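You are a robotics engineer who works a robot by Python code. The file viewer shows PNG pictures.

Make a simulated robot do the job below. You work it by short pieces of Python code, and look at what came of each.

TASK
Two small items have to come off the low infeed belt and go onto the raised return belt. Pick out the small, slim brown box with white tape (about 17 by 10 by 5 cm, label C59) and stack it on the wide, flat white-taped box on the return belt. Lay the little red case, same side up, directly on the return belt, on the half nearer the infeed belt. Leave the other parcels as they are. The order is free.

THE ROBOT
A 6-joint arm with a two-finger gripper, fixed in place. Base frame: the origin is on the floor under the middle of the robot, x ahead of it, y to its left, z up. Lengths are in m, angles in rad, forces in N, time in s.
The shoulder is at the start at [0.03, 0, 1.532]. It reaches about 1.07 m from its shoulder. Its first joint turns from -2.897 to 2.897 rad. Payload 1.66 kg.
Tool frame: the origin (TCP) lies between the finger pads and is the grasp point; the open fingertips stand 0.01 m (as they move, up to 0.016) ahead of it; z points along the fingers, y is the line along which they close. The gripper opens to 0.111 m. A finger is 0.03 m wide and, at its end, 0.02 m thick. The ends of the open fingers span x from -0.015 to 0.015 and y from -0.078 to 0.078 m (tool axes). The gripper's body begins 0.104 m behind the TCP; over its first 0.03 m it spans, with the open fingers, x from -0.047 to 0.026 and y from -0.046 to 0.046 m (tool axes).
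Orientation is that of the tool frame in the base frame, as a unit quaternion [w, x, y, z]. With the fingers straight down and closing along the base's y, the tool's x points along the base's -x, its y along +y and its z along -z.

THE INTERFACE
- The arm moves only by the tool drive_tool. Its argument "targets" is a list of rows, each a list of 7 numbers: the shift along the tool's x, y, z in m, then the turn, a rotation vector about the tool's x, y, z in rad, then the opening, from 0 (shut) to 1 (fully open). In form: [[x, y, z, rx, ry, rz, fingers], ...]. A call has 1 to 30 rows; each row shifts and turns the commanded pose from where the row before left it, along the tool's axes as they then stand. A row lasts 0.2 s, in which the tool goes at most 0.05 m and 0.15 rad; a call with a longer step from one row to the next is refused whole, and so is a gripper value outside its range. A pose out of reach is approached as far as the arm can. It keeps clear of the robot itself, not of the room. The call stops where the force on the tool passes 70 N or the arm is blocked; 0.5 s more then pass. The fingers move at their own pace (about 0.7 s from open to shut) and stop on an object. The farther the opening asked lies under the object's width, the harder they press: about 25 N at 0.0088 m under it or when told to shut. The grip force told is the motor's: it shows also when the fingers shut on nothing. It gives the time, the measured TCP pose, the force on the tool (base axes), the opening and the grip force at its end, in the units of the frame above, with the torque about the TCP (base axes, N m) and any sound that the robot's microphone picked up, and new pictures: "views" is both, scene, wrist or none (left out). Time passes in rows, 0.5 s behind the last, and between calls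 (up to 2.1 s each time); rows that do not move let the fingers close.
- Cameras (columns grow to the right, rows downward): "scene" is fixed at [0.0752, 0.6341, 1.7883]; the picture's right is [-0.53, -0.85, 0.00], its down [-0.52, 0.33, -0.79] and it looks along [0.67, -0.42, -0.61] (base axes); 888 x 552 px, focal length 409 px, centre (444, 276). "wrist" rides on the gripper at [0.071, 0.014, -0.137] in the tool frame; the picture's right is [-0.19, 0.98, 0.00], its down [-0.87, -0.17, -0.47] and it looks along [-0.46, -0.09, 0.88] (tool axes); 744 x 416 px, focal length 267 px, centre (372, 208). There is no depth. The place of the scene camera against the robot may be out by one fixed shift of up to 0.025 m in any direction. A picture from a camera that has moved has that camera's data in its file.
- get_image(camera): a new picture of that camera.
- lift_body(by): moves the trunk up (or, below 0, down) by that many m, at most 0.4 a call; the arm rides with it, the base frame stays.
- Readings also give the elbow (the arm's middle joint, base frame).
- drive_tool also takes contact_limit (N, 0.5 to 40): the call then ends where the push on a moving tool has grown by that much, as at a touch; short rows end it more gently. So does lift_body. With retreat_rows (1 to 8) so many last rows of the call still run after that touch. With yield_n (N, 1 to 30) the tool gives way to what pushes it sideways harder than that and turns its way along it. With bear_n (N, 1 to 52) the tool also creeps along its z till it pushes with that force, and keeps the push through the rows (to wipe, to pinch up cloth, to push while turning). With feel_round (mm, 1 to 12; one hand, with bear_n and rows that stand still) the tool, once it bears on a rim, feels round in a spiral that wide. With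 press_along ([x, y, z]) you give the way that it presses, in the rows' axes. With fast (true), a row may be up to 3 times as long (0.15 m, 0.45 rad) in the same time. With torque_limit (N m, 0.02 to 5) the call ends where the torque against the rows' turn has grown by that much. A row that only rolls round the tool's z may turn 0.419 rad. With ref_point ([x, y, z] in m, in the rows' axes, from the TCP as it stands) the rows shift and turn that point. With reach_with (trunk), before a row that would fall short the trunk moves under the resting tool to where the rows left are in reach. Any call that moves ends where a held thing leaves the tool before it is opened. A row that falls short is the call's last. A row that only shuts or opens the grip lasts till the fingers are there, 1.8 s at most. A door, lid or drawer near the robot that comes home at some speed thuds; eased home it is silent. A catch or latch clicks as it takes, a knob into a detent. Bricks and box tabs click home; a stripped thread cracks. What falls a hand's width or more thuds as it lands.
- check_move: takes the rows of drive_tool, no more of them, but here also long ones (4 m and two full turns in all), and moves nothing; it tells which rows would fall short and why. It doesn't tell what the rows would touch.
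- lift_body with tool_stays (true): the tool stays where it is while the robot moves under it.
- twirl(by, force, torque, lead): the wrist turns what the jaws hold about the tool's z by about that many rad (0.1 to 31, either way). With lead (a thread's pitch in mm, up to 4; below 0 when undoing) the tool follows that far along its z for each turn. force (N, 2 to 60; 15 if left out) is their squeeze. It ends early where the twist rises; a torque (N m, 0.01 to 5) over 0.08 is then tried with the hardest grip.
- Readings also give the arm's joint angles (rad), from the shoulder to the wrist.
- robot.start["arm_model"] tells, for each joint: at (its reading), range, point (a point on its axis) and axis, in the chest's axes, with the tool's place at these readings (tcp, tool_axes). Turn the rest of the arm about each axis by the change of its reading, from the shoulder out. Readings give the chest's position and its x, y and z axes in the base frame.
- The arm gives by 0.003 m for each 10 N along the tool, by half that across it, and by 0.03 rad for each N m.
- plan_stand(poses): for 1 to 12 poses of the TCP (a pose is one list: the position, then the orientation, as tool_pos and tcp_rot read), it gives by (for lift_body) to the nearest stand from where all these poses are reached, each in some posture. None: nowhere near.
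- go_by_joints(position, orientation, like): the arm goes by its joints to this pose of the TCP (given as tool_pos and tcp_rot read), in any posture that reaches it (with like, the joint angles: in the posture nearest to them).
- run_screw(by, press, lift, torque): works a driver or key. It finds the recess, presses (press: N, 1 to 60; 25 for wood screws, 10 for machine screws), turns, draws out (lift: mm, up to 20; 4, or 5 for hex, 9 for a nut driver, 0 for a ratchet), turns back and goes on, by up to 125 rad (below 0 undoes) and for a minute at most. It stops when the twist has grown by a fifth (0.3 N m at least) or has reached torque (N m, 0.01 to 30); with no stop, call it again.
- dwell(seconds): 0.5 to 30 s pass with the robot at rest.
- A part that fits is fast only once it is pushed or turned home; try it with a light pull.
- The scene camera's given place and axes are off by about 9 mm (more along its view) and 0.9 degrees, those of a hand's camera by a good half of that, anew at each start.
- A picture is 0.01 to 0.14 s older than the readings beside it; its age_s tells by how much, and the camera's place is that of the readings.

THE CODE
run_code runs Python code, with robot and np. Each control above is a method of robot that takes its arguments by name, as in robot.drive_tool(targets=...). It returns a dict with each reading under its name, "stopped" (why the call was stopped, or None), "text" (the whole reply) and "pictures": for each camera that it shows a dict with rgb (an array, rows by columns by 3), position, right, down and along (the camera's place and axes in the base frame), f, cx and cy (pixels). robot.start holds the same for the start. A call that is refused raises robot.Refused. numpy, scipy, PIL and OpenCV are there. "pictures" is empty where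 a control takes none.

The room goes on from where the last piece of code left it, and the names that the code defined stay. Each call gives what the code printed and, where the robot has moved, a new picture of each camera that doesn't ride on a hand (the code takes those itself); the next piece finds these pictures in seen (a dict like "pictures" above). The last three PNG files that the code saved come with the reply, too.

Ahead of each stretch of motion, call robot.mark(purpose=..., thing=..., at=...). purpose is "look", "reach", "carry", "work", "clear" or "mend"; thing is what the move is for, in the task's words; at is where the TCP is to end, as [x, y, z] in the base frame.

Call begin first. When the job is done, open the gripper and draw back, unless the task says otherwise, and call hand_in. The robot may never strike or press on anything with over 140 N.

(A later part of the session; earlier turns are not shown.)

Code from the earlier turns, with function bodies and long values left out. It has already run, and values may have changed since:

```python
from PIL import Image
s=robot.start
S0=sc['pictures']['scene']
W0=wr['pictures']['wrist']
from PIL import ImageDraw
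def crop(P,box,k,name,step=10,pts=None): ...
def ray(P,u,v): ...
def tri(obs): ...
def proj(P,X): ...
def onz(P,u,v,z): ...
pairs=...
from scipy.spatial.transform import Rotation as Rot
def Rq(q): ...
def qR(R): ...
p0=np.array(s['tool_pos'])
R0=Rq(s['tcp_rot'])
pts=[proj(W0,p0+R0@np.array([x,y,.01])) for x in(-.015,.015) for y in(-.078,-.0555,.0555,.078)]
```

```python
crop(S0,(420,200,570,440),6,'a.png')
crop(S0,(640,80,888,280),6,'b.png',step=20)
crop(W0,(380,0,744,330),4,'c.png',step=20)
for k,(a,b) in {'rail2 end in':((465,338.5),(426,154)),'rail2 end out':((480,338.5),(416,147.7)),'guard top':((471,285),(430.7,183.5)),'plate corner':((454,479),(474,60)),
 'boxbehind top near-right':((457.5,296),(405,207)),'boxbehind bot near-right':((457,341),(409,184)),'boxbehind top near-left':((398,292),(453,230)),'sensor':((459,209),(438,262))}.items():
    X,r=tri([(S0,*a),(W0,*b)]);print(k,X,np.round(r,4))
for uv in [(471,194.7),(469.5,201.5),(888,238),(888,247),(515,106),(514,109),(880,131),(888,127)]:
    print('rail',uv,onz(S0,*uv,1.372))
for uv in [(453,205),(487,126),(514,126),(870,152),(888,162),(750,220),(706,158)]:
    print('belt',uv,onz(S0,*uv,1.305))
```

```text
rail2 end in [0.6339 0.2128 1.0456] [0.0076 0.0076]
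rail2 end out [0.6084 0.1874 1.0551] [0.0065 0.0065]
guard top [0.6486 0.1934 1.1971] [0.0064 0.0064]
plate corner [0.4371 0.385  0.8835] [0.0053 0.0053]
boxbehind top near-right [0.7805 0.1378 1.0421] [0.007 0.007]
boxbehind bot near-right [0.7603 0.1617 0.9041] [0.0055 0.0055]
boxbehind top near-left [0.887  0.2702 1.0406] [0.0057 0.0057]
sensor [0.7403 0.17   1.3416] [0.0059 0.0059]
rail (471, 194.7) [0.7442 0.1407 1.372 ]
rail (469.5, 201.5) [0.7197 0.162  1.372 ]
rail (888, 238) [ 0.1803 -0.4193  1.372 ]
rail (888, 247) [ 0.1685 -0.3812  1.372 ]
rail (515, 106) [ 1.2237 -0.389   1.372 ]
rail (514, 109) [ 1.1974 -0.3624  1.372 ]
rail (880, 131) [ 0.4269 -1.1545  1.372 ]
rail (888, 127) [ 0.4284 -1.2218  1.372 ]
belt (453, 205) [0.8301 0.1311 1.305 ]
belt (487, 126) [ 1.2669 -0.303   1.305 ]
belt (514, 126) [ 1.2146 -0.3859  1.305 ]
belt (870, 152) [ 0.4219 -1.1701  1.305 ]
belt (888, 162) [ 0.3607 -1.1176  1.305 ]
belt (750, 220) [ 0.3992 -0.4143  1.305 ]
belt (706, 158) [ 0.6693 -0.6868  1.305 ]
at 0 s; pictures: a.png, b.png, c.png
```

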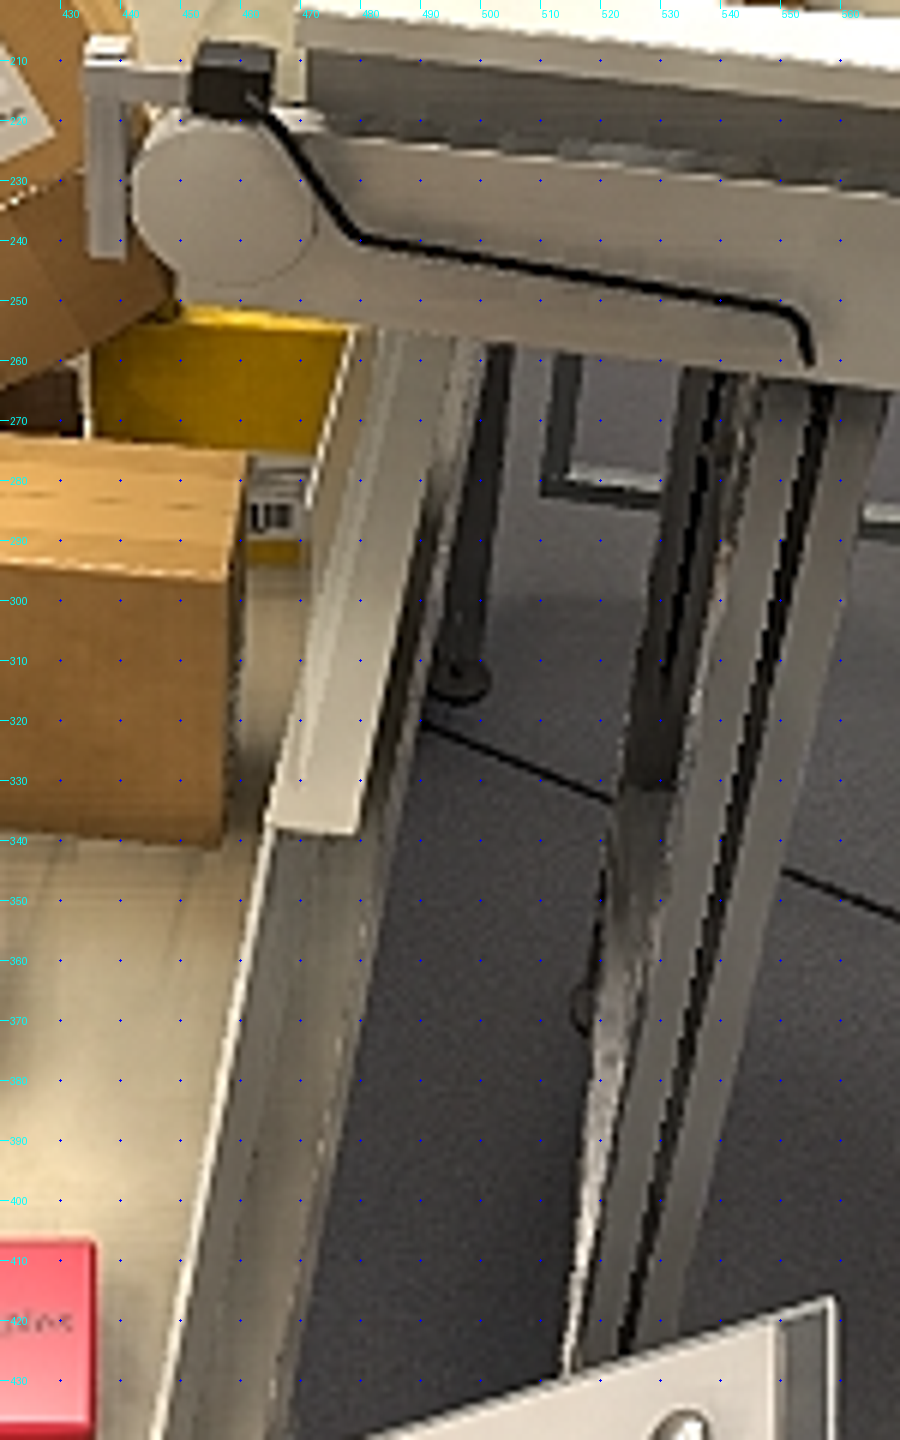

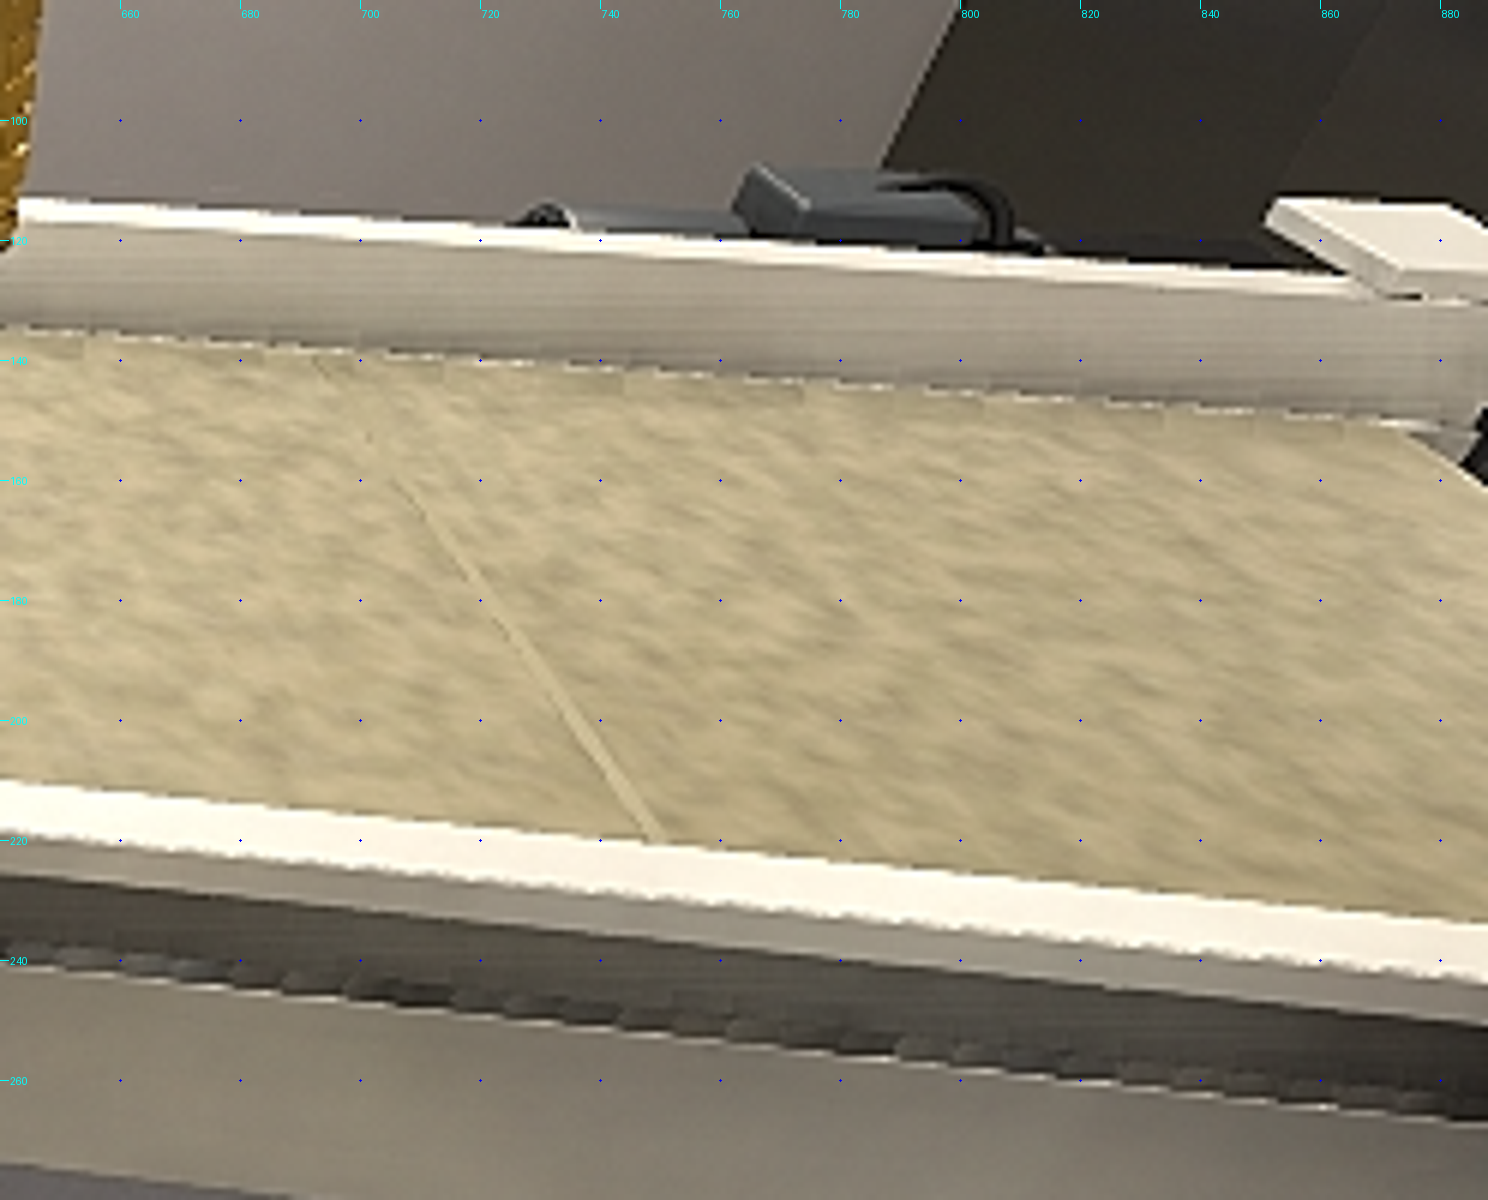

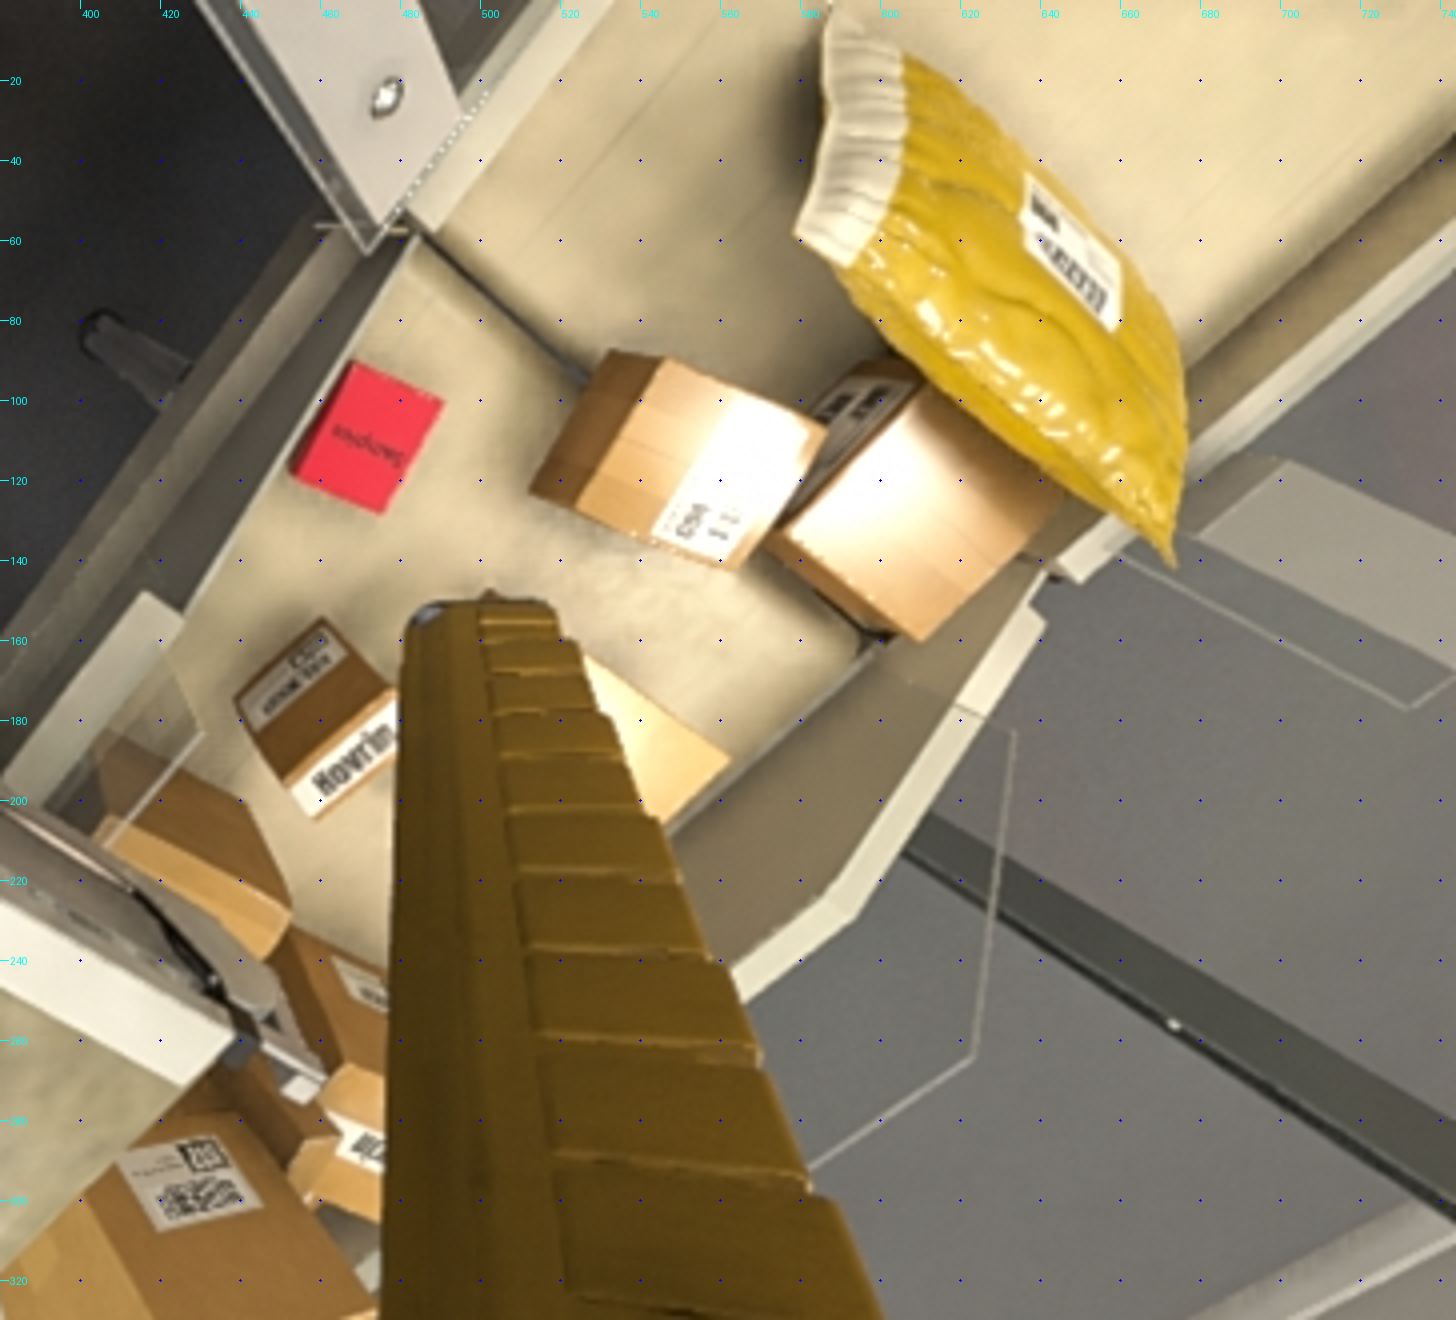

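```python
def plane(P,a,b):
    o,d1=ray(P,*a);_,d2=ray(P,*b);n=np.cross(d1,d2);return o,n/np.linalg.norm(n)
def onplane(P,u,v,pl):
    o,d=ray(P,u,v);return o+d*((pl[0]-o)@pl[1])/(d@pl[1])
print('panel corner',tri([(S0,456,448),(W0,472,63)]))
pl=plane(W0,(472,63),(429,0))
print('edge A',onplane(S0,456,448,pl),onplane(S0,559,416,pl))
pl=plane(W0,(472,63),(503,20))
print('edge B',onplane(S0,456,448,pl),onplane(S0,443,552,pl))
pl=plane(W0,(426,154),(484,60))
print('side wall top',onplane(S0,465,338.5,pl),onplane(S0,442,463,pl))
pl=plane(W0,(425.3,271.7),(0,38))
print('ret rail in',onplane(S0,471,194.7,pl),onplane(S0,700,216,pl),onplane(S0,888,234,pl))
print('big box',tri([(S0,307.5,327),(W0,562.5,190)]))
for uv in[(307.5,327),(370,336),(353,378),(283,367)]:print(onz(S0,*uv,1.0))
for uv in[(377,364),(359.5,406),(295,394)]:print(onz(S0,*uv,.875))
print('C94',tri([(S0,357,417),(W0,523.5,127.5)]),tri([(S0,352,461),(W0,546.5,89)]))
def frame(ydir_deg,lean_deg=0,lean2=0):
    # y: closing axis azimuth; lean: about tool y
    a=np.radians(ydir_deg);y=np.array([np.cos(a),np.sin(a),0]);z=np.array([0,0,-1.]);x=np.cross(y,z)
    R=np.c_[x,y,z]
    return R@Rot.from_rotvec([0,np.radians(lean_deg),0]).as_matrix()@Rot.from_rotvec([np.radians(lean2),0,0]).as_matrix()
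for lean in(0,-15,-25,-35):
    R=frame(38,lean);print(lean,R[:,0],R[:,2])
    print(robot.plan_stand(poses=[[.764,.321,1.0]+qR(R)])['text'])
R=frame(57,0);print(robot.plan_stand(poses=[[.576,.379,.89]+qR(R)])['text'])
```

```text
panel corner (array([0.449 , 0.3612, 0.9599]), [np.float64(0.006388826600200156), np.float64(0.006388826600200232)])
edge A [0.4545 0.3643 0.9607] [0.3257 0.231  1.1365]
edge B [0.4846 0.3429 0.8951] [0.3066 0.4902 0.9557]
side wall top [0.678  0.1883 0.9984] [0.4694 0.3905 0.9004]
ret rail in [0.728  0.1527 1.3821] [ 0.4045 -0.1682  1.3875] [ 0.181  -0.3911  1.3899]
big box (array([0.7768, 0.536 , 1.1229]), [np.float64(0.020103224040835456), np.float64(0.020103224040835484)])
[0.9388 0.5251 1.    ]
[0.8179 0.3961 1.    ]
[0.7135 0.4867 1.    ]
[0.8357 0.6183 1.    ]
[0.8244 0.3866 0.875 ]
[0.7221 0.4835 0.875 ]
[0.8477 0.6134 0.875 ]
C94 (array([0.6427, 0.509 , 0.943 ]), [np.float64(0.006232126485151005), np.float64(0.006232126485150911)]) (array([0.5488, 0.5597, 0.9465]), [np.float64(0.005462680621694946), np.float64(0.0054626806216946855)])
0 [-0.6157  0.788   0.    ] [ 0.  0. -1.]
by: None
-15 [-0.5947  0.7612 -0.2588] [ 0.1593 -0.204  -0.9659]
by: None
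-25 [-0.558   0.7142 -0.4226] [ 0.2602 -0.333  -0.9063]
by: None
-35 [-0.5043  0.6455 -0.5736] [ 0.3531 -0.452  -0.8192]
by: None
by: -0.3
at 0 s; pictures: scene
```

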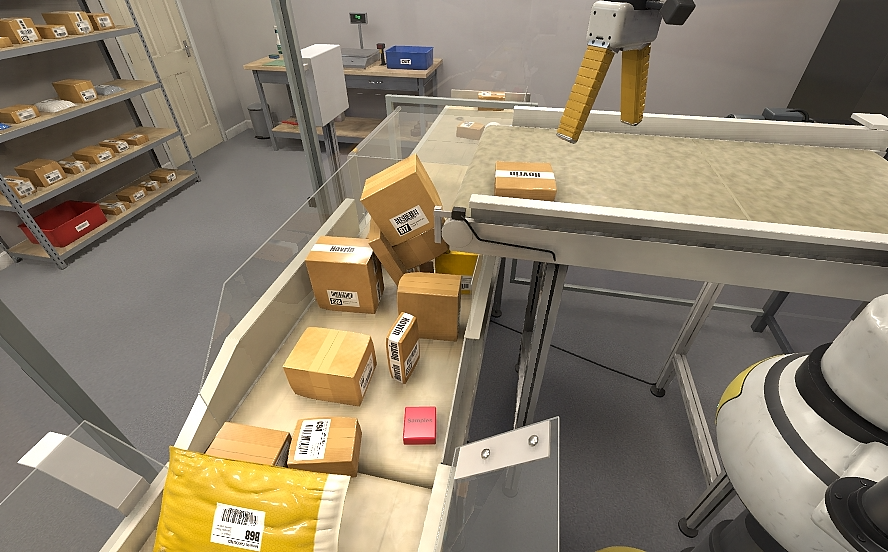

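```python
import time
def row_to(pa,Ra,pb,Rb,g=1):
    return list(Ra.T@(np.array(pb)-pa))+list(Rot.from_matrix(Ra.T@Rb).as_rotvec())+[g]
t=time.time()
r=robot.check_move(targets=[row_to(p0,R0,[.764,.321,1.0],frame(38,-25))]);print(r)
r=robot.check_move(targets=[row_to(p0,R0,[.9,0,1.282],R0)]);print(r['text'])
r=robot.check_move(targets=[row_to(p0,R0,[.778,-.055,1.49],R0)]);print(r['text'])
print(time.time()-t)
for yd in(38,218):
  for lean in(0,-20,-35,-45,-60):
    out=[]
    for l2 in(0,-5,-10,-20):
        sg=1 if yd==38 else -1
        R=frame(yd,sg*lean,sg*l2)
        out.append(robot.plan_stand(poses=[[.764,.321,1.0]+qR(R)])['text'])
    print(yd,lean,out,R[:,2])
for lean in(0,-10,-20,-35,-45,-60):
    R=frame(128,lean);print(lean,R[:,2],robot.plan_stand(poses=[[.764,.321,1.0]+qR(R)])['text'])
print(time.time()-t)
```

```text
{'stopped': None, 'text': 'would fall short: row 1 (row 1: joint 2 at its end (1 is at the shoulder); short by 0.113 m and 0.157 rad; the last pose is in reach with the trunk moved by -0.2 m; with reach_with the robot looks for a place from which the rows are in reach)', 'would fall short': 'row 1 (row 1: joint 2 at its end (1 is at the shoulder); short by 0.113 m and 0.157 rad; the last pose is in reach with the trunk moved by -0.2 m; with reach_with the robot looks for a place from which the rows are in reach)', 'pictures': {}}
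would fall short: row 1 (row 1: joint 2 at its end (1 is at the shoulder); short by 0.063 m and 0.0 rad; no clear posture reaches the last pose from here; it does with the tool turned by [0.0, -0.524, 0.0] rad about the base axes; with reach_with the robot looks for a place from which the rows are in reach)
every row is in reach
0.7629857063293457
38 0 ['by: None', 'by: None', 'by: -0.2', 'by: -0.2'] [ 0.2695  0.2106 -0.9397]
38 -20 ['by: None', 'by: -0.2', 'by: -0.3', 'by: -0.3'] [ 0.4674 -0.0427 -0.883 ]
38 -35 ['by: None', 'by: -0.3', 'by: -0.3', 'by: -0.3'] [ 0.6013 -0.2142 -0.7698]
38 -45 ['by: -0.4', 'by: -0.3', 'by: -0.3', 'by: -0.3'] [ 0.6786 -0.313  -0.6645]
38 -60 ['by: -0.4', 'by: -0.4', 'by: -0.4', 'by: -0.4'] [ 0.7705 -0.4307 -0.4698]
218 0 ['by: None', 'by: None', 'by: -0.2', 'by: -0.2'] [ 0.2695  0.2106 -0.9397]
218 -20 ['by: None', 'by: -0.2', 'by: -0.3', 'by: -0.3'] [ 0.4674 -0.0427 -0.883 ]
218 -35 ['by: None', 'by: -0.3', 'by: -0.3', 'by: -0.3'] [ 0.6013 -0.2142 -0.7698]
218 -45 ['by: -0.4', 'by: -0.3', 'by: -0.3', 'by: -0.3'] [ 0.6786 -0.313  -0.6645]
218 -60 ['by: -0.4', 'by: -0.4', 'by: -0.4', 'by: -0.4'] [ 0.7705 -0.4307 -0.4698]
0 [ 0.  0. -1.] by: None
-10 [ 0.1368  0.1069 -0.9848] by: -0.2
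-20 [ 0.2695  0.2106 -0.9397] by: -0.2
-35 [ 0.452   0.3531 -0.8192] by: -0.3
-45 [ 0.5572  0.4353 -0.7071] by: -0.2
-60 [ 0.6824  0.5332 -0.5   ] by: -0.2
5.685844659805298
at 0 s; pictures: scene
```

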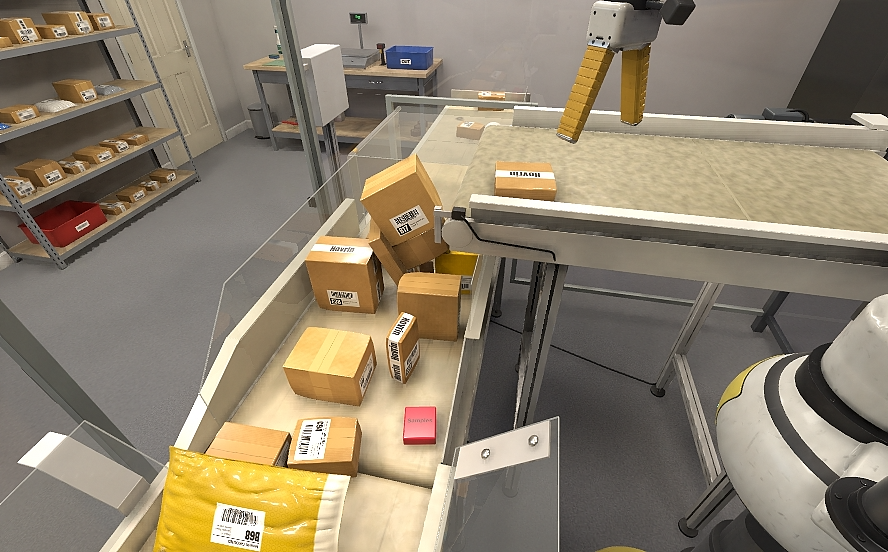

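```python
from scipy.spatial.transform import Slerp
from scipy.interpolate import BSpline
print('body front',onplane(S0,717,410,(np.zeros(3),np.array([0,1.,0]))))
last=s
def cur(): return np.array(last['tool_pos']),Rq(last['tcp_rot'])
def path(ctrl,Rb,g0,g1=None,vmax=.045,wmax=.12,rot_span=(0,1),start=None,ramp=2.5):
    pa,Ra=cur() if start is None else start
    C=np.array([pa]+[np.array(c,float) for c in ctrl]);k=min(2,len(C)-1)
    kn=np.r_[[0]*k,np.linspace(0,1,len(C)-k+1),[1]*k]
    P=BSpline(kn,C,k)(np.linspace(0,1,1001));L=np.r_[0,np.cumsum(np.linalg.norm(np.diff(P,axis=0),axis=1))]
    rv=Rot.from_matrix(Ra.T@Rb).as_rotvec()
    if g1 is None:g1=g0
    for n in range(1,80):
        i=np.arange(n)+.5;w=np.minimum(1,np.minimum(i,n-i)/ramp+.1);u=np.cumsum(w)/w.sum()
        ps=np.c_[[np.interp(u*L[-1],L,P[:,j]) for j in range(3)]].T
        f=np.clip((u-rot_span[0])/(rot_span[1]-rot_span[0]),0,1)
        Rs=[Ra@Rot.from_rotvec(rv*x).as_matrix() for x in f]
        rows=[];p,R=pa,Ra
        for q,Q,uu in zip(ps,Rs,u):
            rows.append([float(x) for x in row_to(p,R,q,Q,min(1,max(0,g0+(g1-g0)*uu)))]);p,R=q,Q
        A=np.array(rows)
        if np.linalg.norm(A[:,:3],axis=1).max()<=vmax and np.linalg.norm(A[:,3:6],axis=1).max()<=wmax:break
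    return rows,ps
def drive(rows,**k):
    global last
    last=robot.drive_tool(targets=rows,**k);print(last['text']);return last
def snap():
    return robot.get_image(camera='scene')['pictures']['scene'],robot.get_image(camera='wrist')['pictures']['wrist']
Rred=frame(148)
rows,ps=path([[.56,.34,1.50],[.574,.380,1.31]],Rred,1)
print(len(rows),robot.check_move(targets=rows)['text'])
robot.mark(purpose='reach',thing='little red case',at=[.576,.379,.893])
drive(rows)
S1,W1=snap();L1=last
Image.fromarray(W1['rgb']).resize((1488,832),Image.LANCZOS).save('w1.png')
```

```text
body front [0.1773 0.     1.1581]
12 every row is in reach
time: 2.9
tool_pos: [0.5749, 0.3781, 1.3134]
tcp_rot: [-0.001, -0.485, 0.875, 0.0]
ft_force: [-0.1, 0.9, -0.7]
ft_torque: [0.0, 0.0, -0.02]
finger_gap: 0.1108
gripper_force: 0.0
joint angles: [-0.606, 0.878, 0.0, 2.218, 0.0, 1.574, -0.403]
elbow: [0.2671, 0.1617, 1.7708]
joints allow a turn about the tool's z of: [3.316, -2.618]
trunk travel left (down, up): [-0.53, 0.06]
chest position: [-0.0006, 0.0013, 1.5317]
chest axes: [[1.0, 0.0, 0.0], [0.0, 1.0, -0.0001], [0.0, 0.0001, 1.0]]
at 3 s; pictures: scene, w1.png
```

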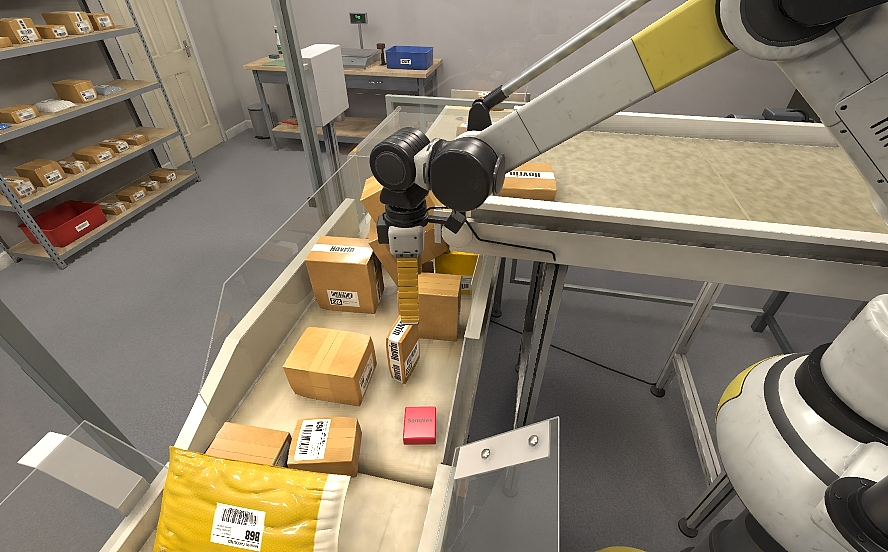

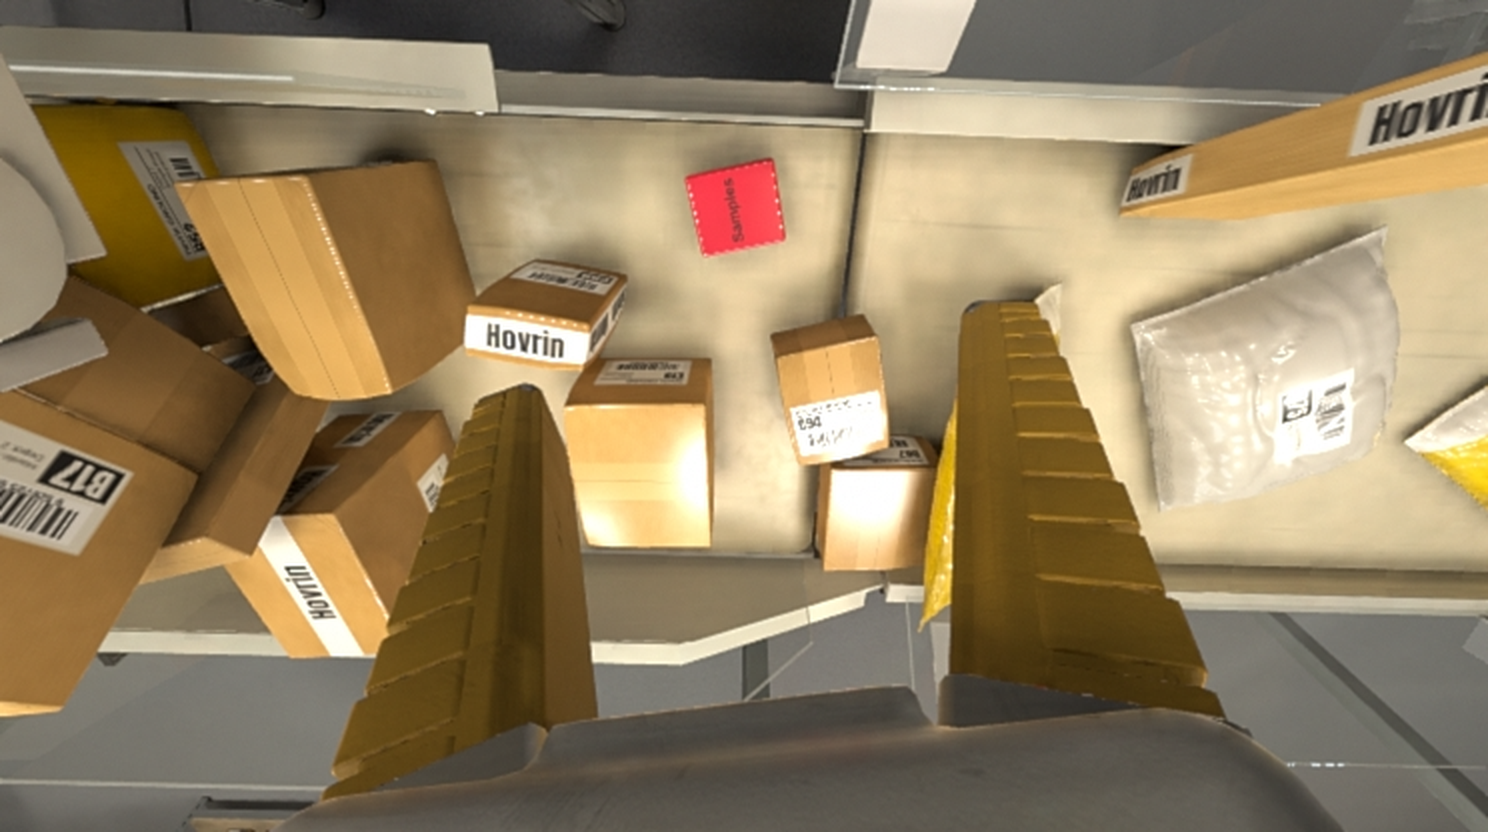

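```python
crop(W1,(325,60,415,140),13,'a.png')
crop(W1,(222,118,365,215),10,'b.png')
crop(W1,(190,0,510,100),5,'c.png')
```

```text
at 3 s; pictures: a.png, b.png, c.png
```

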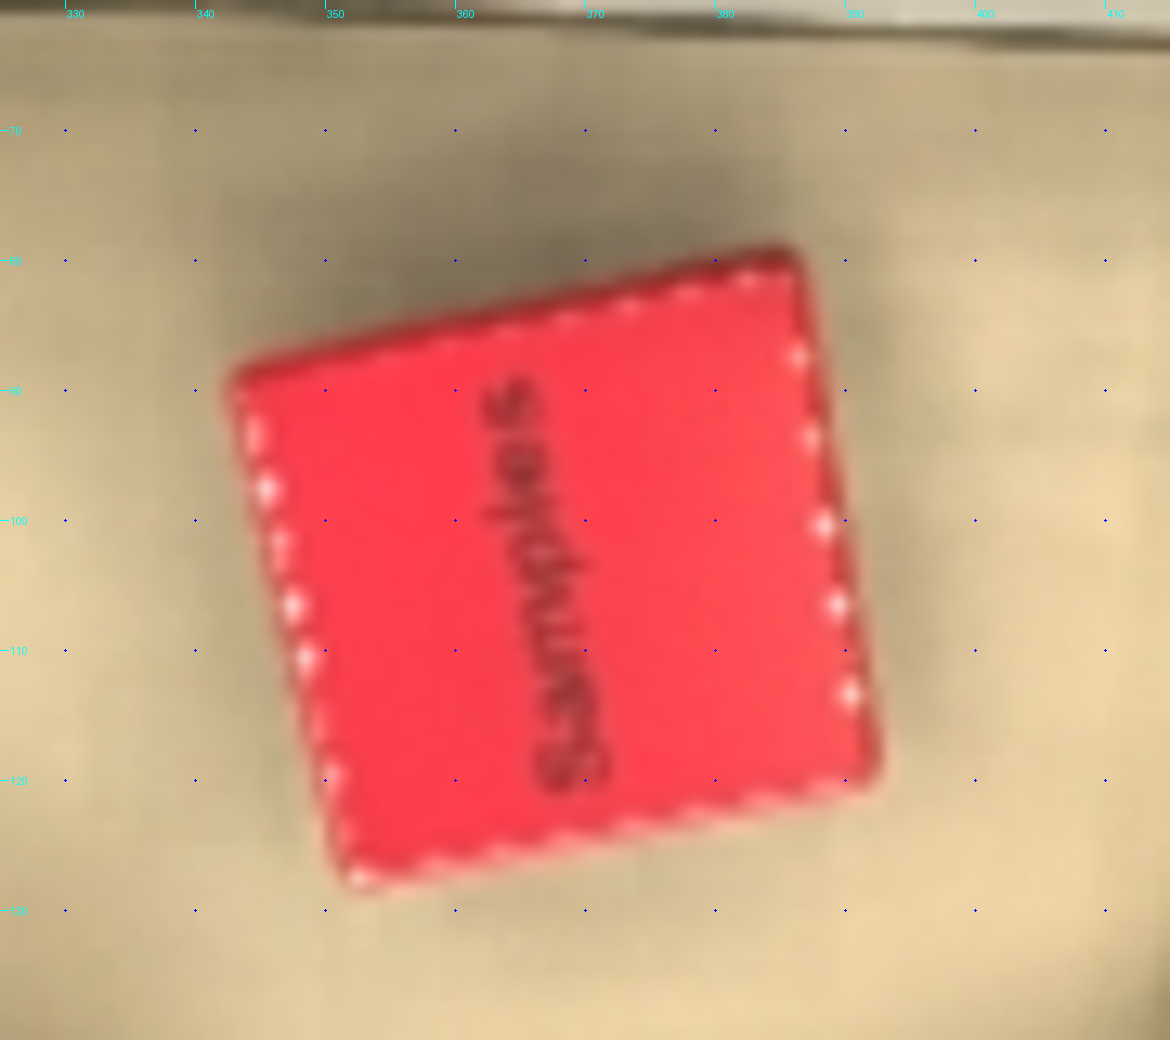

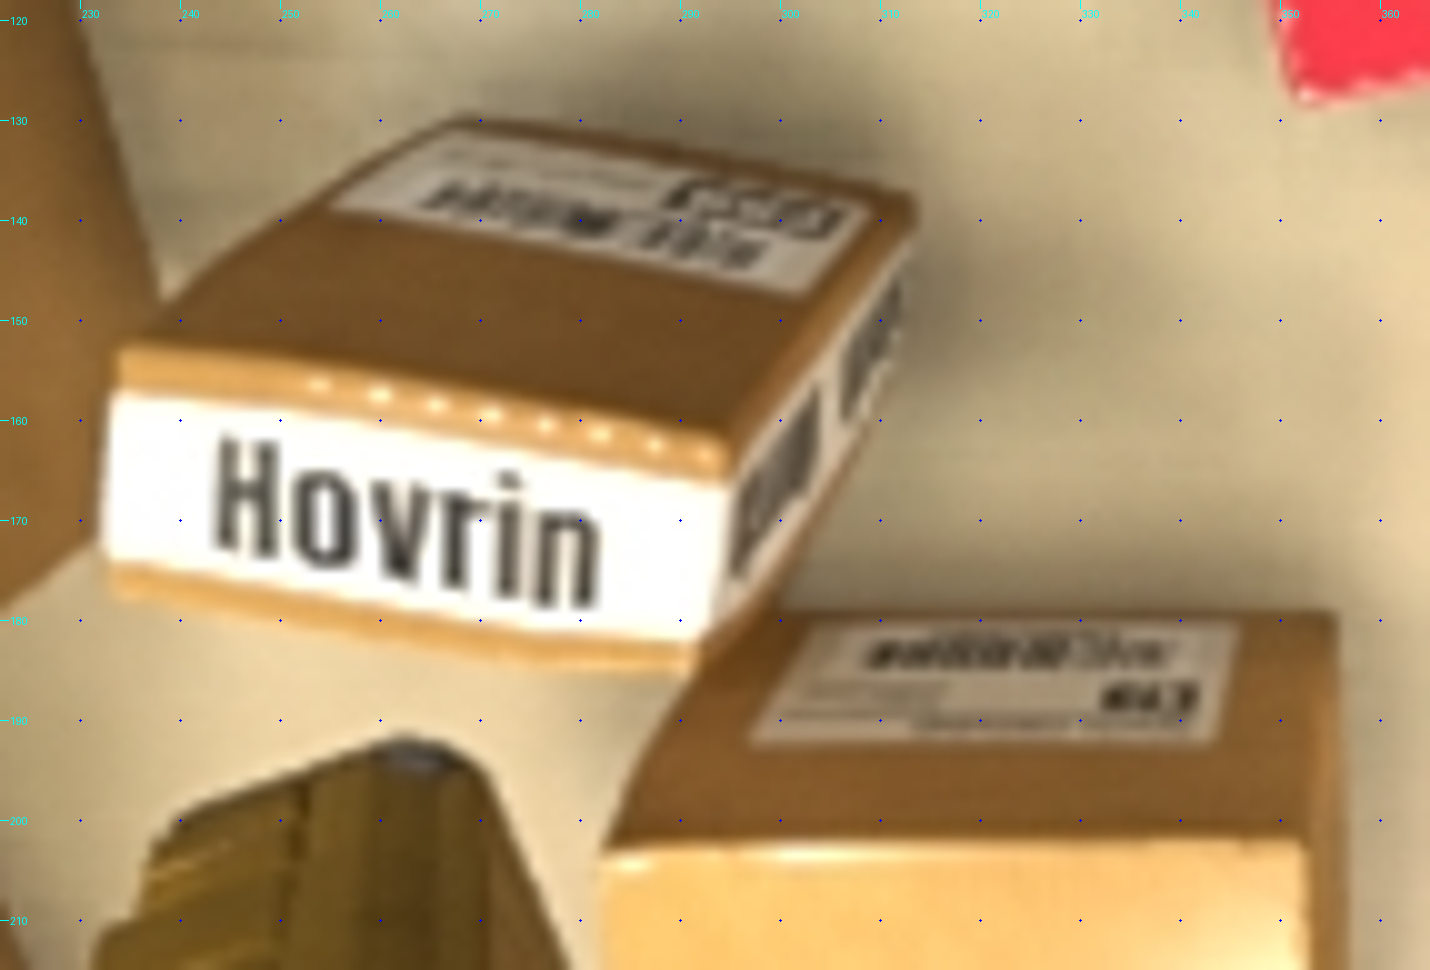

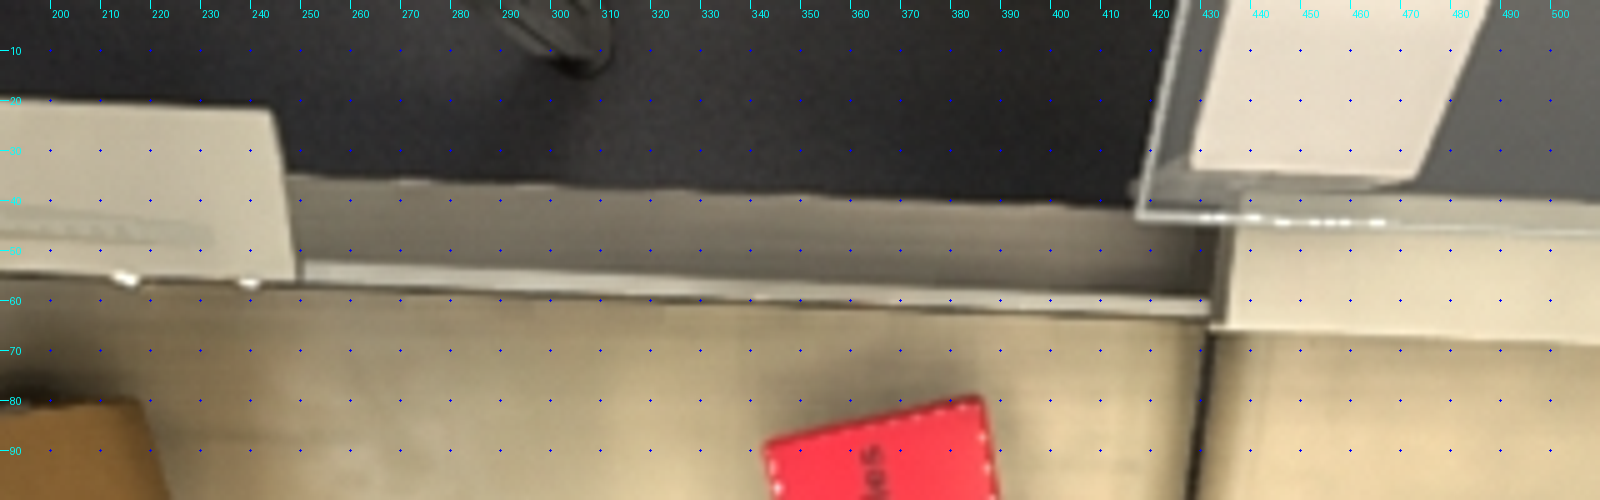

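```python
from scipy.optimize import least_squares
cams={'S':S0,'W0':W0,'W1':W1}
obs={k:{'S':a,'W0':b} for k,(a,b) in pairs.items()}
obs['rail2 in']={'S':(465,338),'W0':(426,154),'W1':(249,56.5)}
obs['rail2 out']={'S':(479.5,339),'W0':(416,147.7),'W1':(244.3,22)}
obs['panel corner']={'S':(456,448),'W0':(472,63),'W1':(417,43.5)}
obs['slim top near-left']={'S':(386,337.7),'W1':(291.5,186)}
obs['big bot near-right']={'S':(359.5,406),'W1':(355.7,179)}
obs['big top near-right']={'S':(353.5,377.7),'W1':(353.5,202)}
obs['big top far-right']={'S':(370.5,335.7),'W1':(282,203)}
for k,v in {'red far-left':(351,129.3),'red far-right':(342,89),'red near-right':(386.8,79.8),'red near-left':(393.3,120.5),'slim top far-left':(232,177.5),'slim top far-right':(233.7,152),'slim top near-right':(295.3,162),'slim bot near-right':(314,137.3),'slim bot far-right':(267.3,129)}.items(): obs[k]['W1']=v
def adj(P,e):
    M=np.c_[P['right'],P['down'],P['along']];Q=dict(P);Q['position']=P['position']+M@e[:3]
    M2=M@Rot.from_rotvec(e[3:6]).as_matrix();Q['right'],Q['down'],Q['along']=M2.T;return Q
known=[('S',p0+R0@np.array([0,.078,.009]),(564.5,138.3)),('S',p0+R0@np.array([0.015,-.068,.01]),(638.5,123.5))]
def BA(verbose=True):
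    global E,PT
    keys=list(obs);X0=np.array([tri([(cams[c],*uv) for c,uv in obs[k].items()])[0] for k in keys])
    def res(x):
        C={c:adj(P,x[:6] if c[0]=='S' else x[6:12]) for c,P in cams.items()};X=x[12:].reshape(-1,3);r=[]
        for k,Xk in zip(keys,X):
            for c,uv in obs[k].items(): r+=list((proj(C[c],Xk)-uv)/.6)
        for c,Xk,uv in known:r+=list((proj(C[c],Xk)-uv)/1.5)
        return np.r_[r,x[:3]/.012,x[3:6]/.012,x[6:9]/.004,x[9:12]/.007]
    o=least_squares(res,np.r_[np.zeros(12),X0.ravel()],loss='soft_l1',f_scale=2)
    E=o.x[:12];PT=dict(zip(keys,o.x[12:].reshape(-1,3)))
    print('scene err',E[:6],'wrist err',E[6:])
    if verbose:
        for k in keys: print(k,PT[k],{c:round(float(np.linalg.norm(proj(cal(c),PT[k])-uv)),1) for c,uv in obs[k].items()})
def cal(c): return adj(cams[c],E[:6] if c[0]=='S' else E[6:12])
BA()
pl=plane(cal('W1'),(251,54),(431,61.5))
print('wall top',onplane(cal('W0'),426,153,pl),onplane(cal('W0'),476.5,70,pl))
rc=np.array([PT['red '+k] for k in('far-left','far-right','near-right','near-left')]);print(rc.mean(0),[ (np.linalg.norm(rc[i]-rc[i-1]).round(4),np.degrees(np.arctan2(*(rc[i]-rc[i-1])[1::-1])).round(1)) for i in range(4)])
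```

```text
scene err [ 0.0004  0.0024 -0.0001 -0.0069  0.0055  0.0047] wrist err [ 0.0015  0.0008  0.0035 -0.0107 -0.0039 -0.0009]
red far-left [0.6445 0.3874 0.8767] {'S': 0.1, 'W0': 0.0, 'W1': 0.1}
red far-right [0.6014 0.3213 0.88  ] {'S': 0.3, 'W0': 0.4, 'W1': 0.3}
red near-right [0.5271 0.368  0.882 ] {'S': 0.2, 'W0': 0.5, 'W1': 0.3}
red near-left [0.5677 0.4334 0.882 ] {'S': 0.2, 'W0': 0.4, 'W1': 0.3}
slim top far-left [0.8238 0.2899 1.0181] {'S': 0.1, 'W0': 0.3, 'W1': 0.2}
slim top far-right [0.7842 0.2668 1.017 ] {'S': 0.4, 'W0': 0.4, 'W1': 0.4}
slim top near-right [0.7236 0.3465 1.0158] {'S': 0.5, 'W0': 0.6, 'W1': 0.5}
slim bot near-right [0.7232 0.346  0.8518] {'S': 0.1, 'W0': 0.5, 'W1': 0.4}
slim bot far-right [0.7802 0.2651 0.8597] {'S': 0.0, 'W0': 0.1, 'W1': 0.1}
flat near-left [0.7665 0.0431 1.3434] {'S': 0.1, 'W0': 0.1}
flat near-right [ 0.6767 -0.0703  1.3446] {'S': 0.3, 'W0': 0.2}
flat far-left [ 0.8904 -0.0569  1.3439] {'S': 0.4, 'W0': 0.3}
rail end inner [0.736  0.1389 1.3652] {'S': 0.1, 'W0': 0.1}
rail end outer [0.7087 0.1633 1.3683] {'S': 0.5, 'W0': 0.4}
screw [0.3761 0.3441 1.0213] {'S': 0.1, 'W0': 0.2}
rail2 in [0.6451 0.2072 1.0268] {'S': 0.6, 'W0': 1.1, 'W1': 0.7}
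rail2 out [0.6159 0.1829 1.0349] {'S': 0.2, 'W0': 0.7, 'W1': 0.2}
panel corner [0.4552 0.3589 0.9365] {'S': 0.1, 'W0': 0.5, 'W1': 0.4}
slim top near-left [0.7616 0.3702 1.0171] {'S': 0.4, 'W1': 0.3}
big bot near-right [0.7245 0.4802 0.8537] {'S': 0.2, 'W1': 0.2}
big top near-right [0.7216 0.4809 0.9755] {'S': 0.1, 'W1': 0.0}
big top far-right [0.8316 0.3857 0.97  ] {'S': 0.1, 'W1': 0.1}
wall top [0.6401 0.2085 1.0255] [0.4745 0.3743 0.9283]
[0.5852 0.3775 0.8802] [(np.float64(0.0896), np.float64(-30.9)), (np.float64(0.079), np.float64(-123.1)), (np.float64(0.0878), np.float64(147.9)), (np.float64(0.077), np.float64(58.1))]
at 3 s; pictures: none, as the robot has not moved
```

```python
robot.mark(purpose='reach',thing='little red case',at=[.585,.378,.872])
last=robot.lift_body(by=-.27);print(last['text'])
S2,W2=snap();L2=last;cams['W2']=W2
Image.fromarray(W2['rgb']).resize((1488,832),Image.LANCZOS).save('w2.png')
pp=[proj(cal('W2'),X) for X in PT.values()]
crop(W2,(310,70,430,185),10,'a.png',pts=pp)
crop(W2,(90,130,300,290),7,'b.png',pts=pp)
```

```text
time: 6.7
tool_pos: [0.5744, 0.3783, 1.0439]
tcp_rot: [-0.001, -0.483, 0.875, 0.001]
ft_force: [-0.5, -0.4, 0.9]
ft_torque: [0.04, -0.02, -0.02]
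finger_gap: 0.1108
gripper_force: 0.0
joint angles: [-0.606, 0.874, 0.0, 2.213, 0.0, 1.573, -0.403]
elbow: [0.2662, 0.1634, 1.5016]
trunk travel left (down, up): [-0.26, 0.33]
chest position: [-0.0002, -0.0007, 1.2607]
chest axes: [[1.0, 0.0, 0.0001], [0.0, 1.0, 0.0], [-0.0001, 0.0, 1.0]]
at 7 s; pictures: scene, w2.png, a.png, b.png
```

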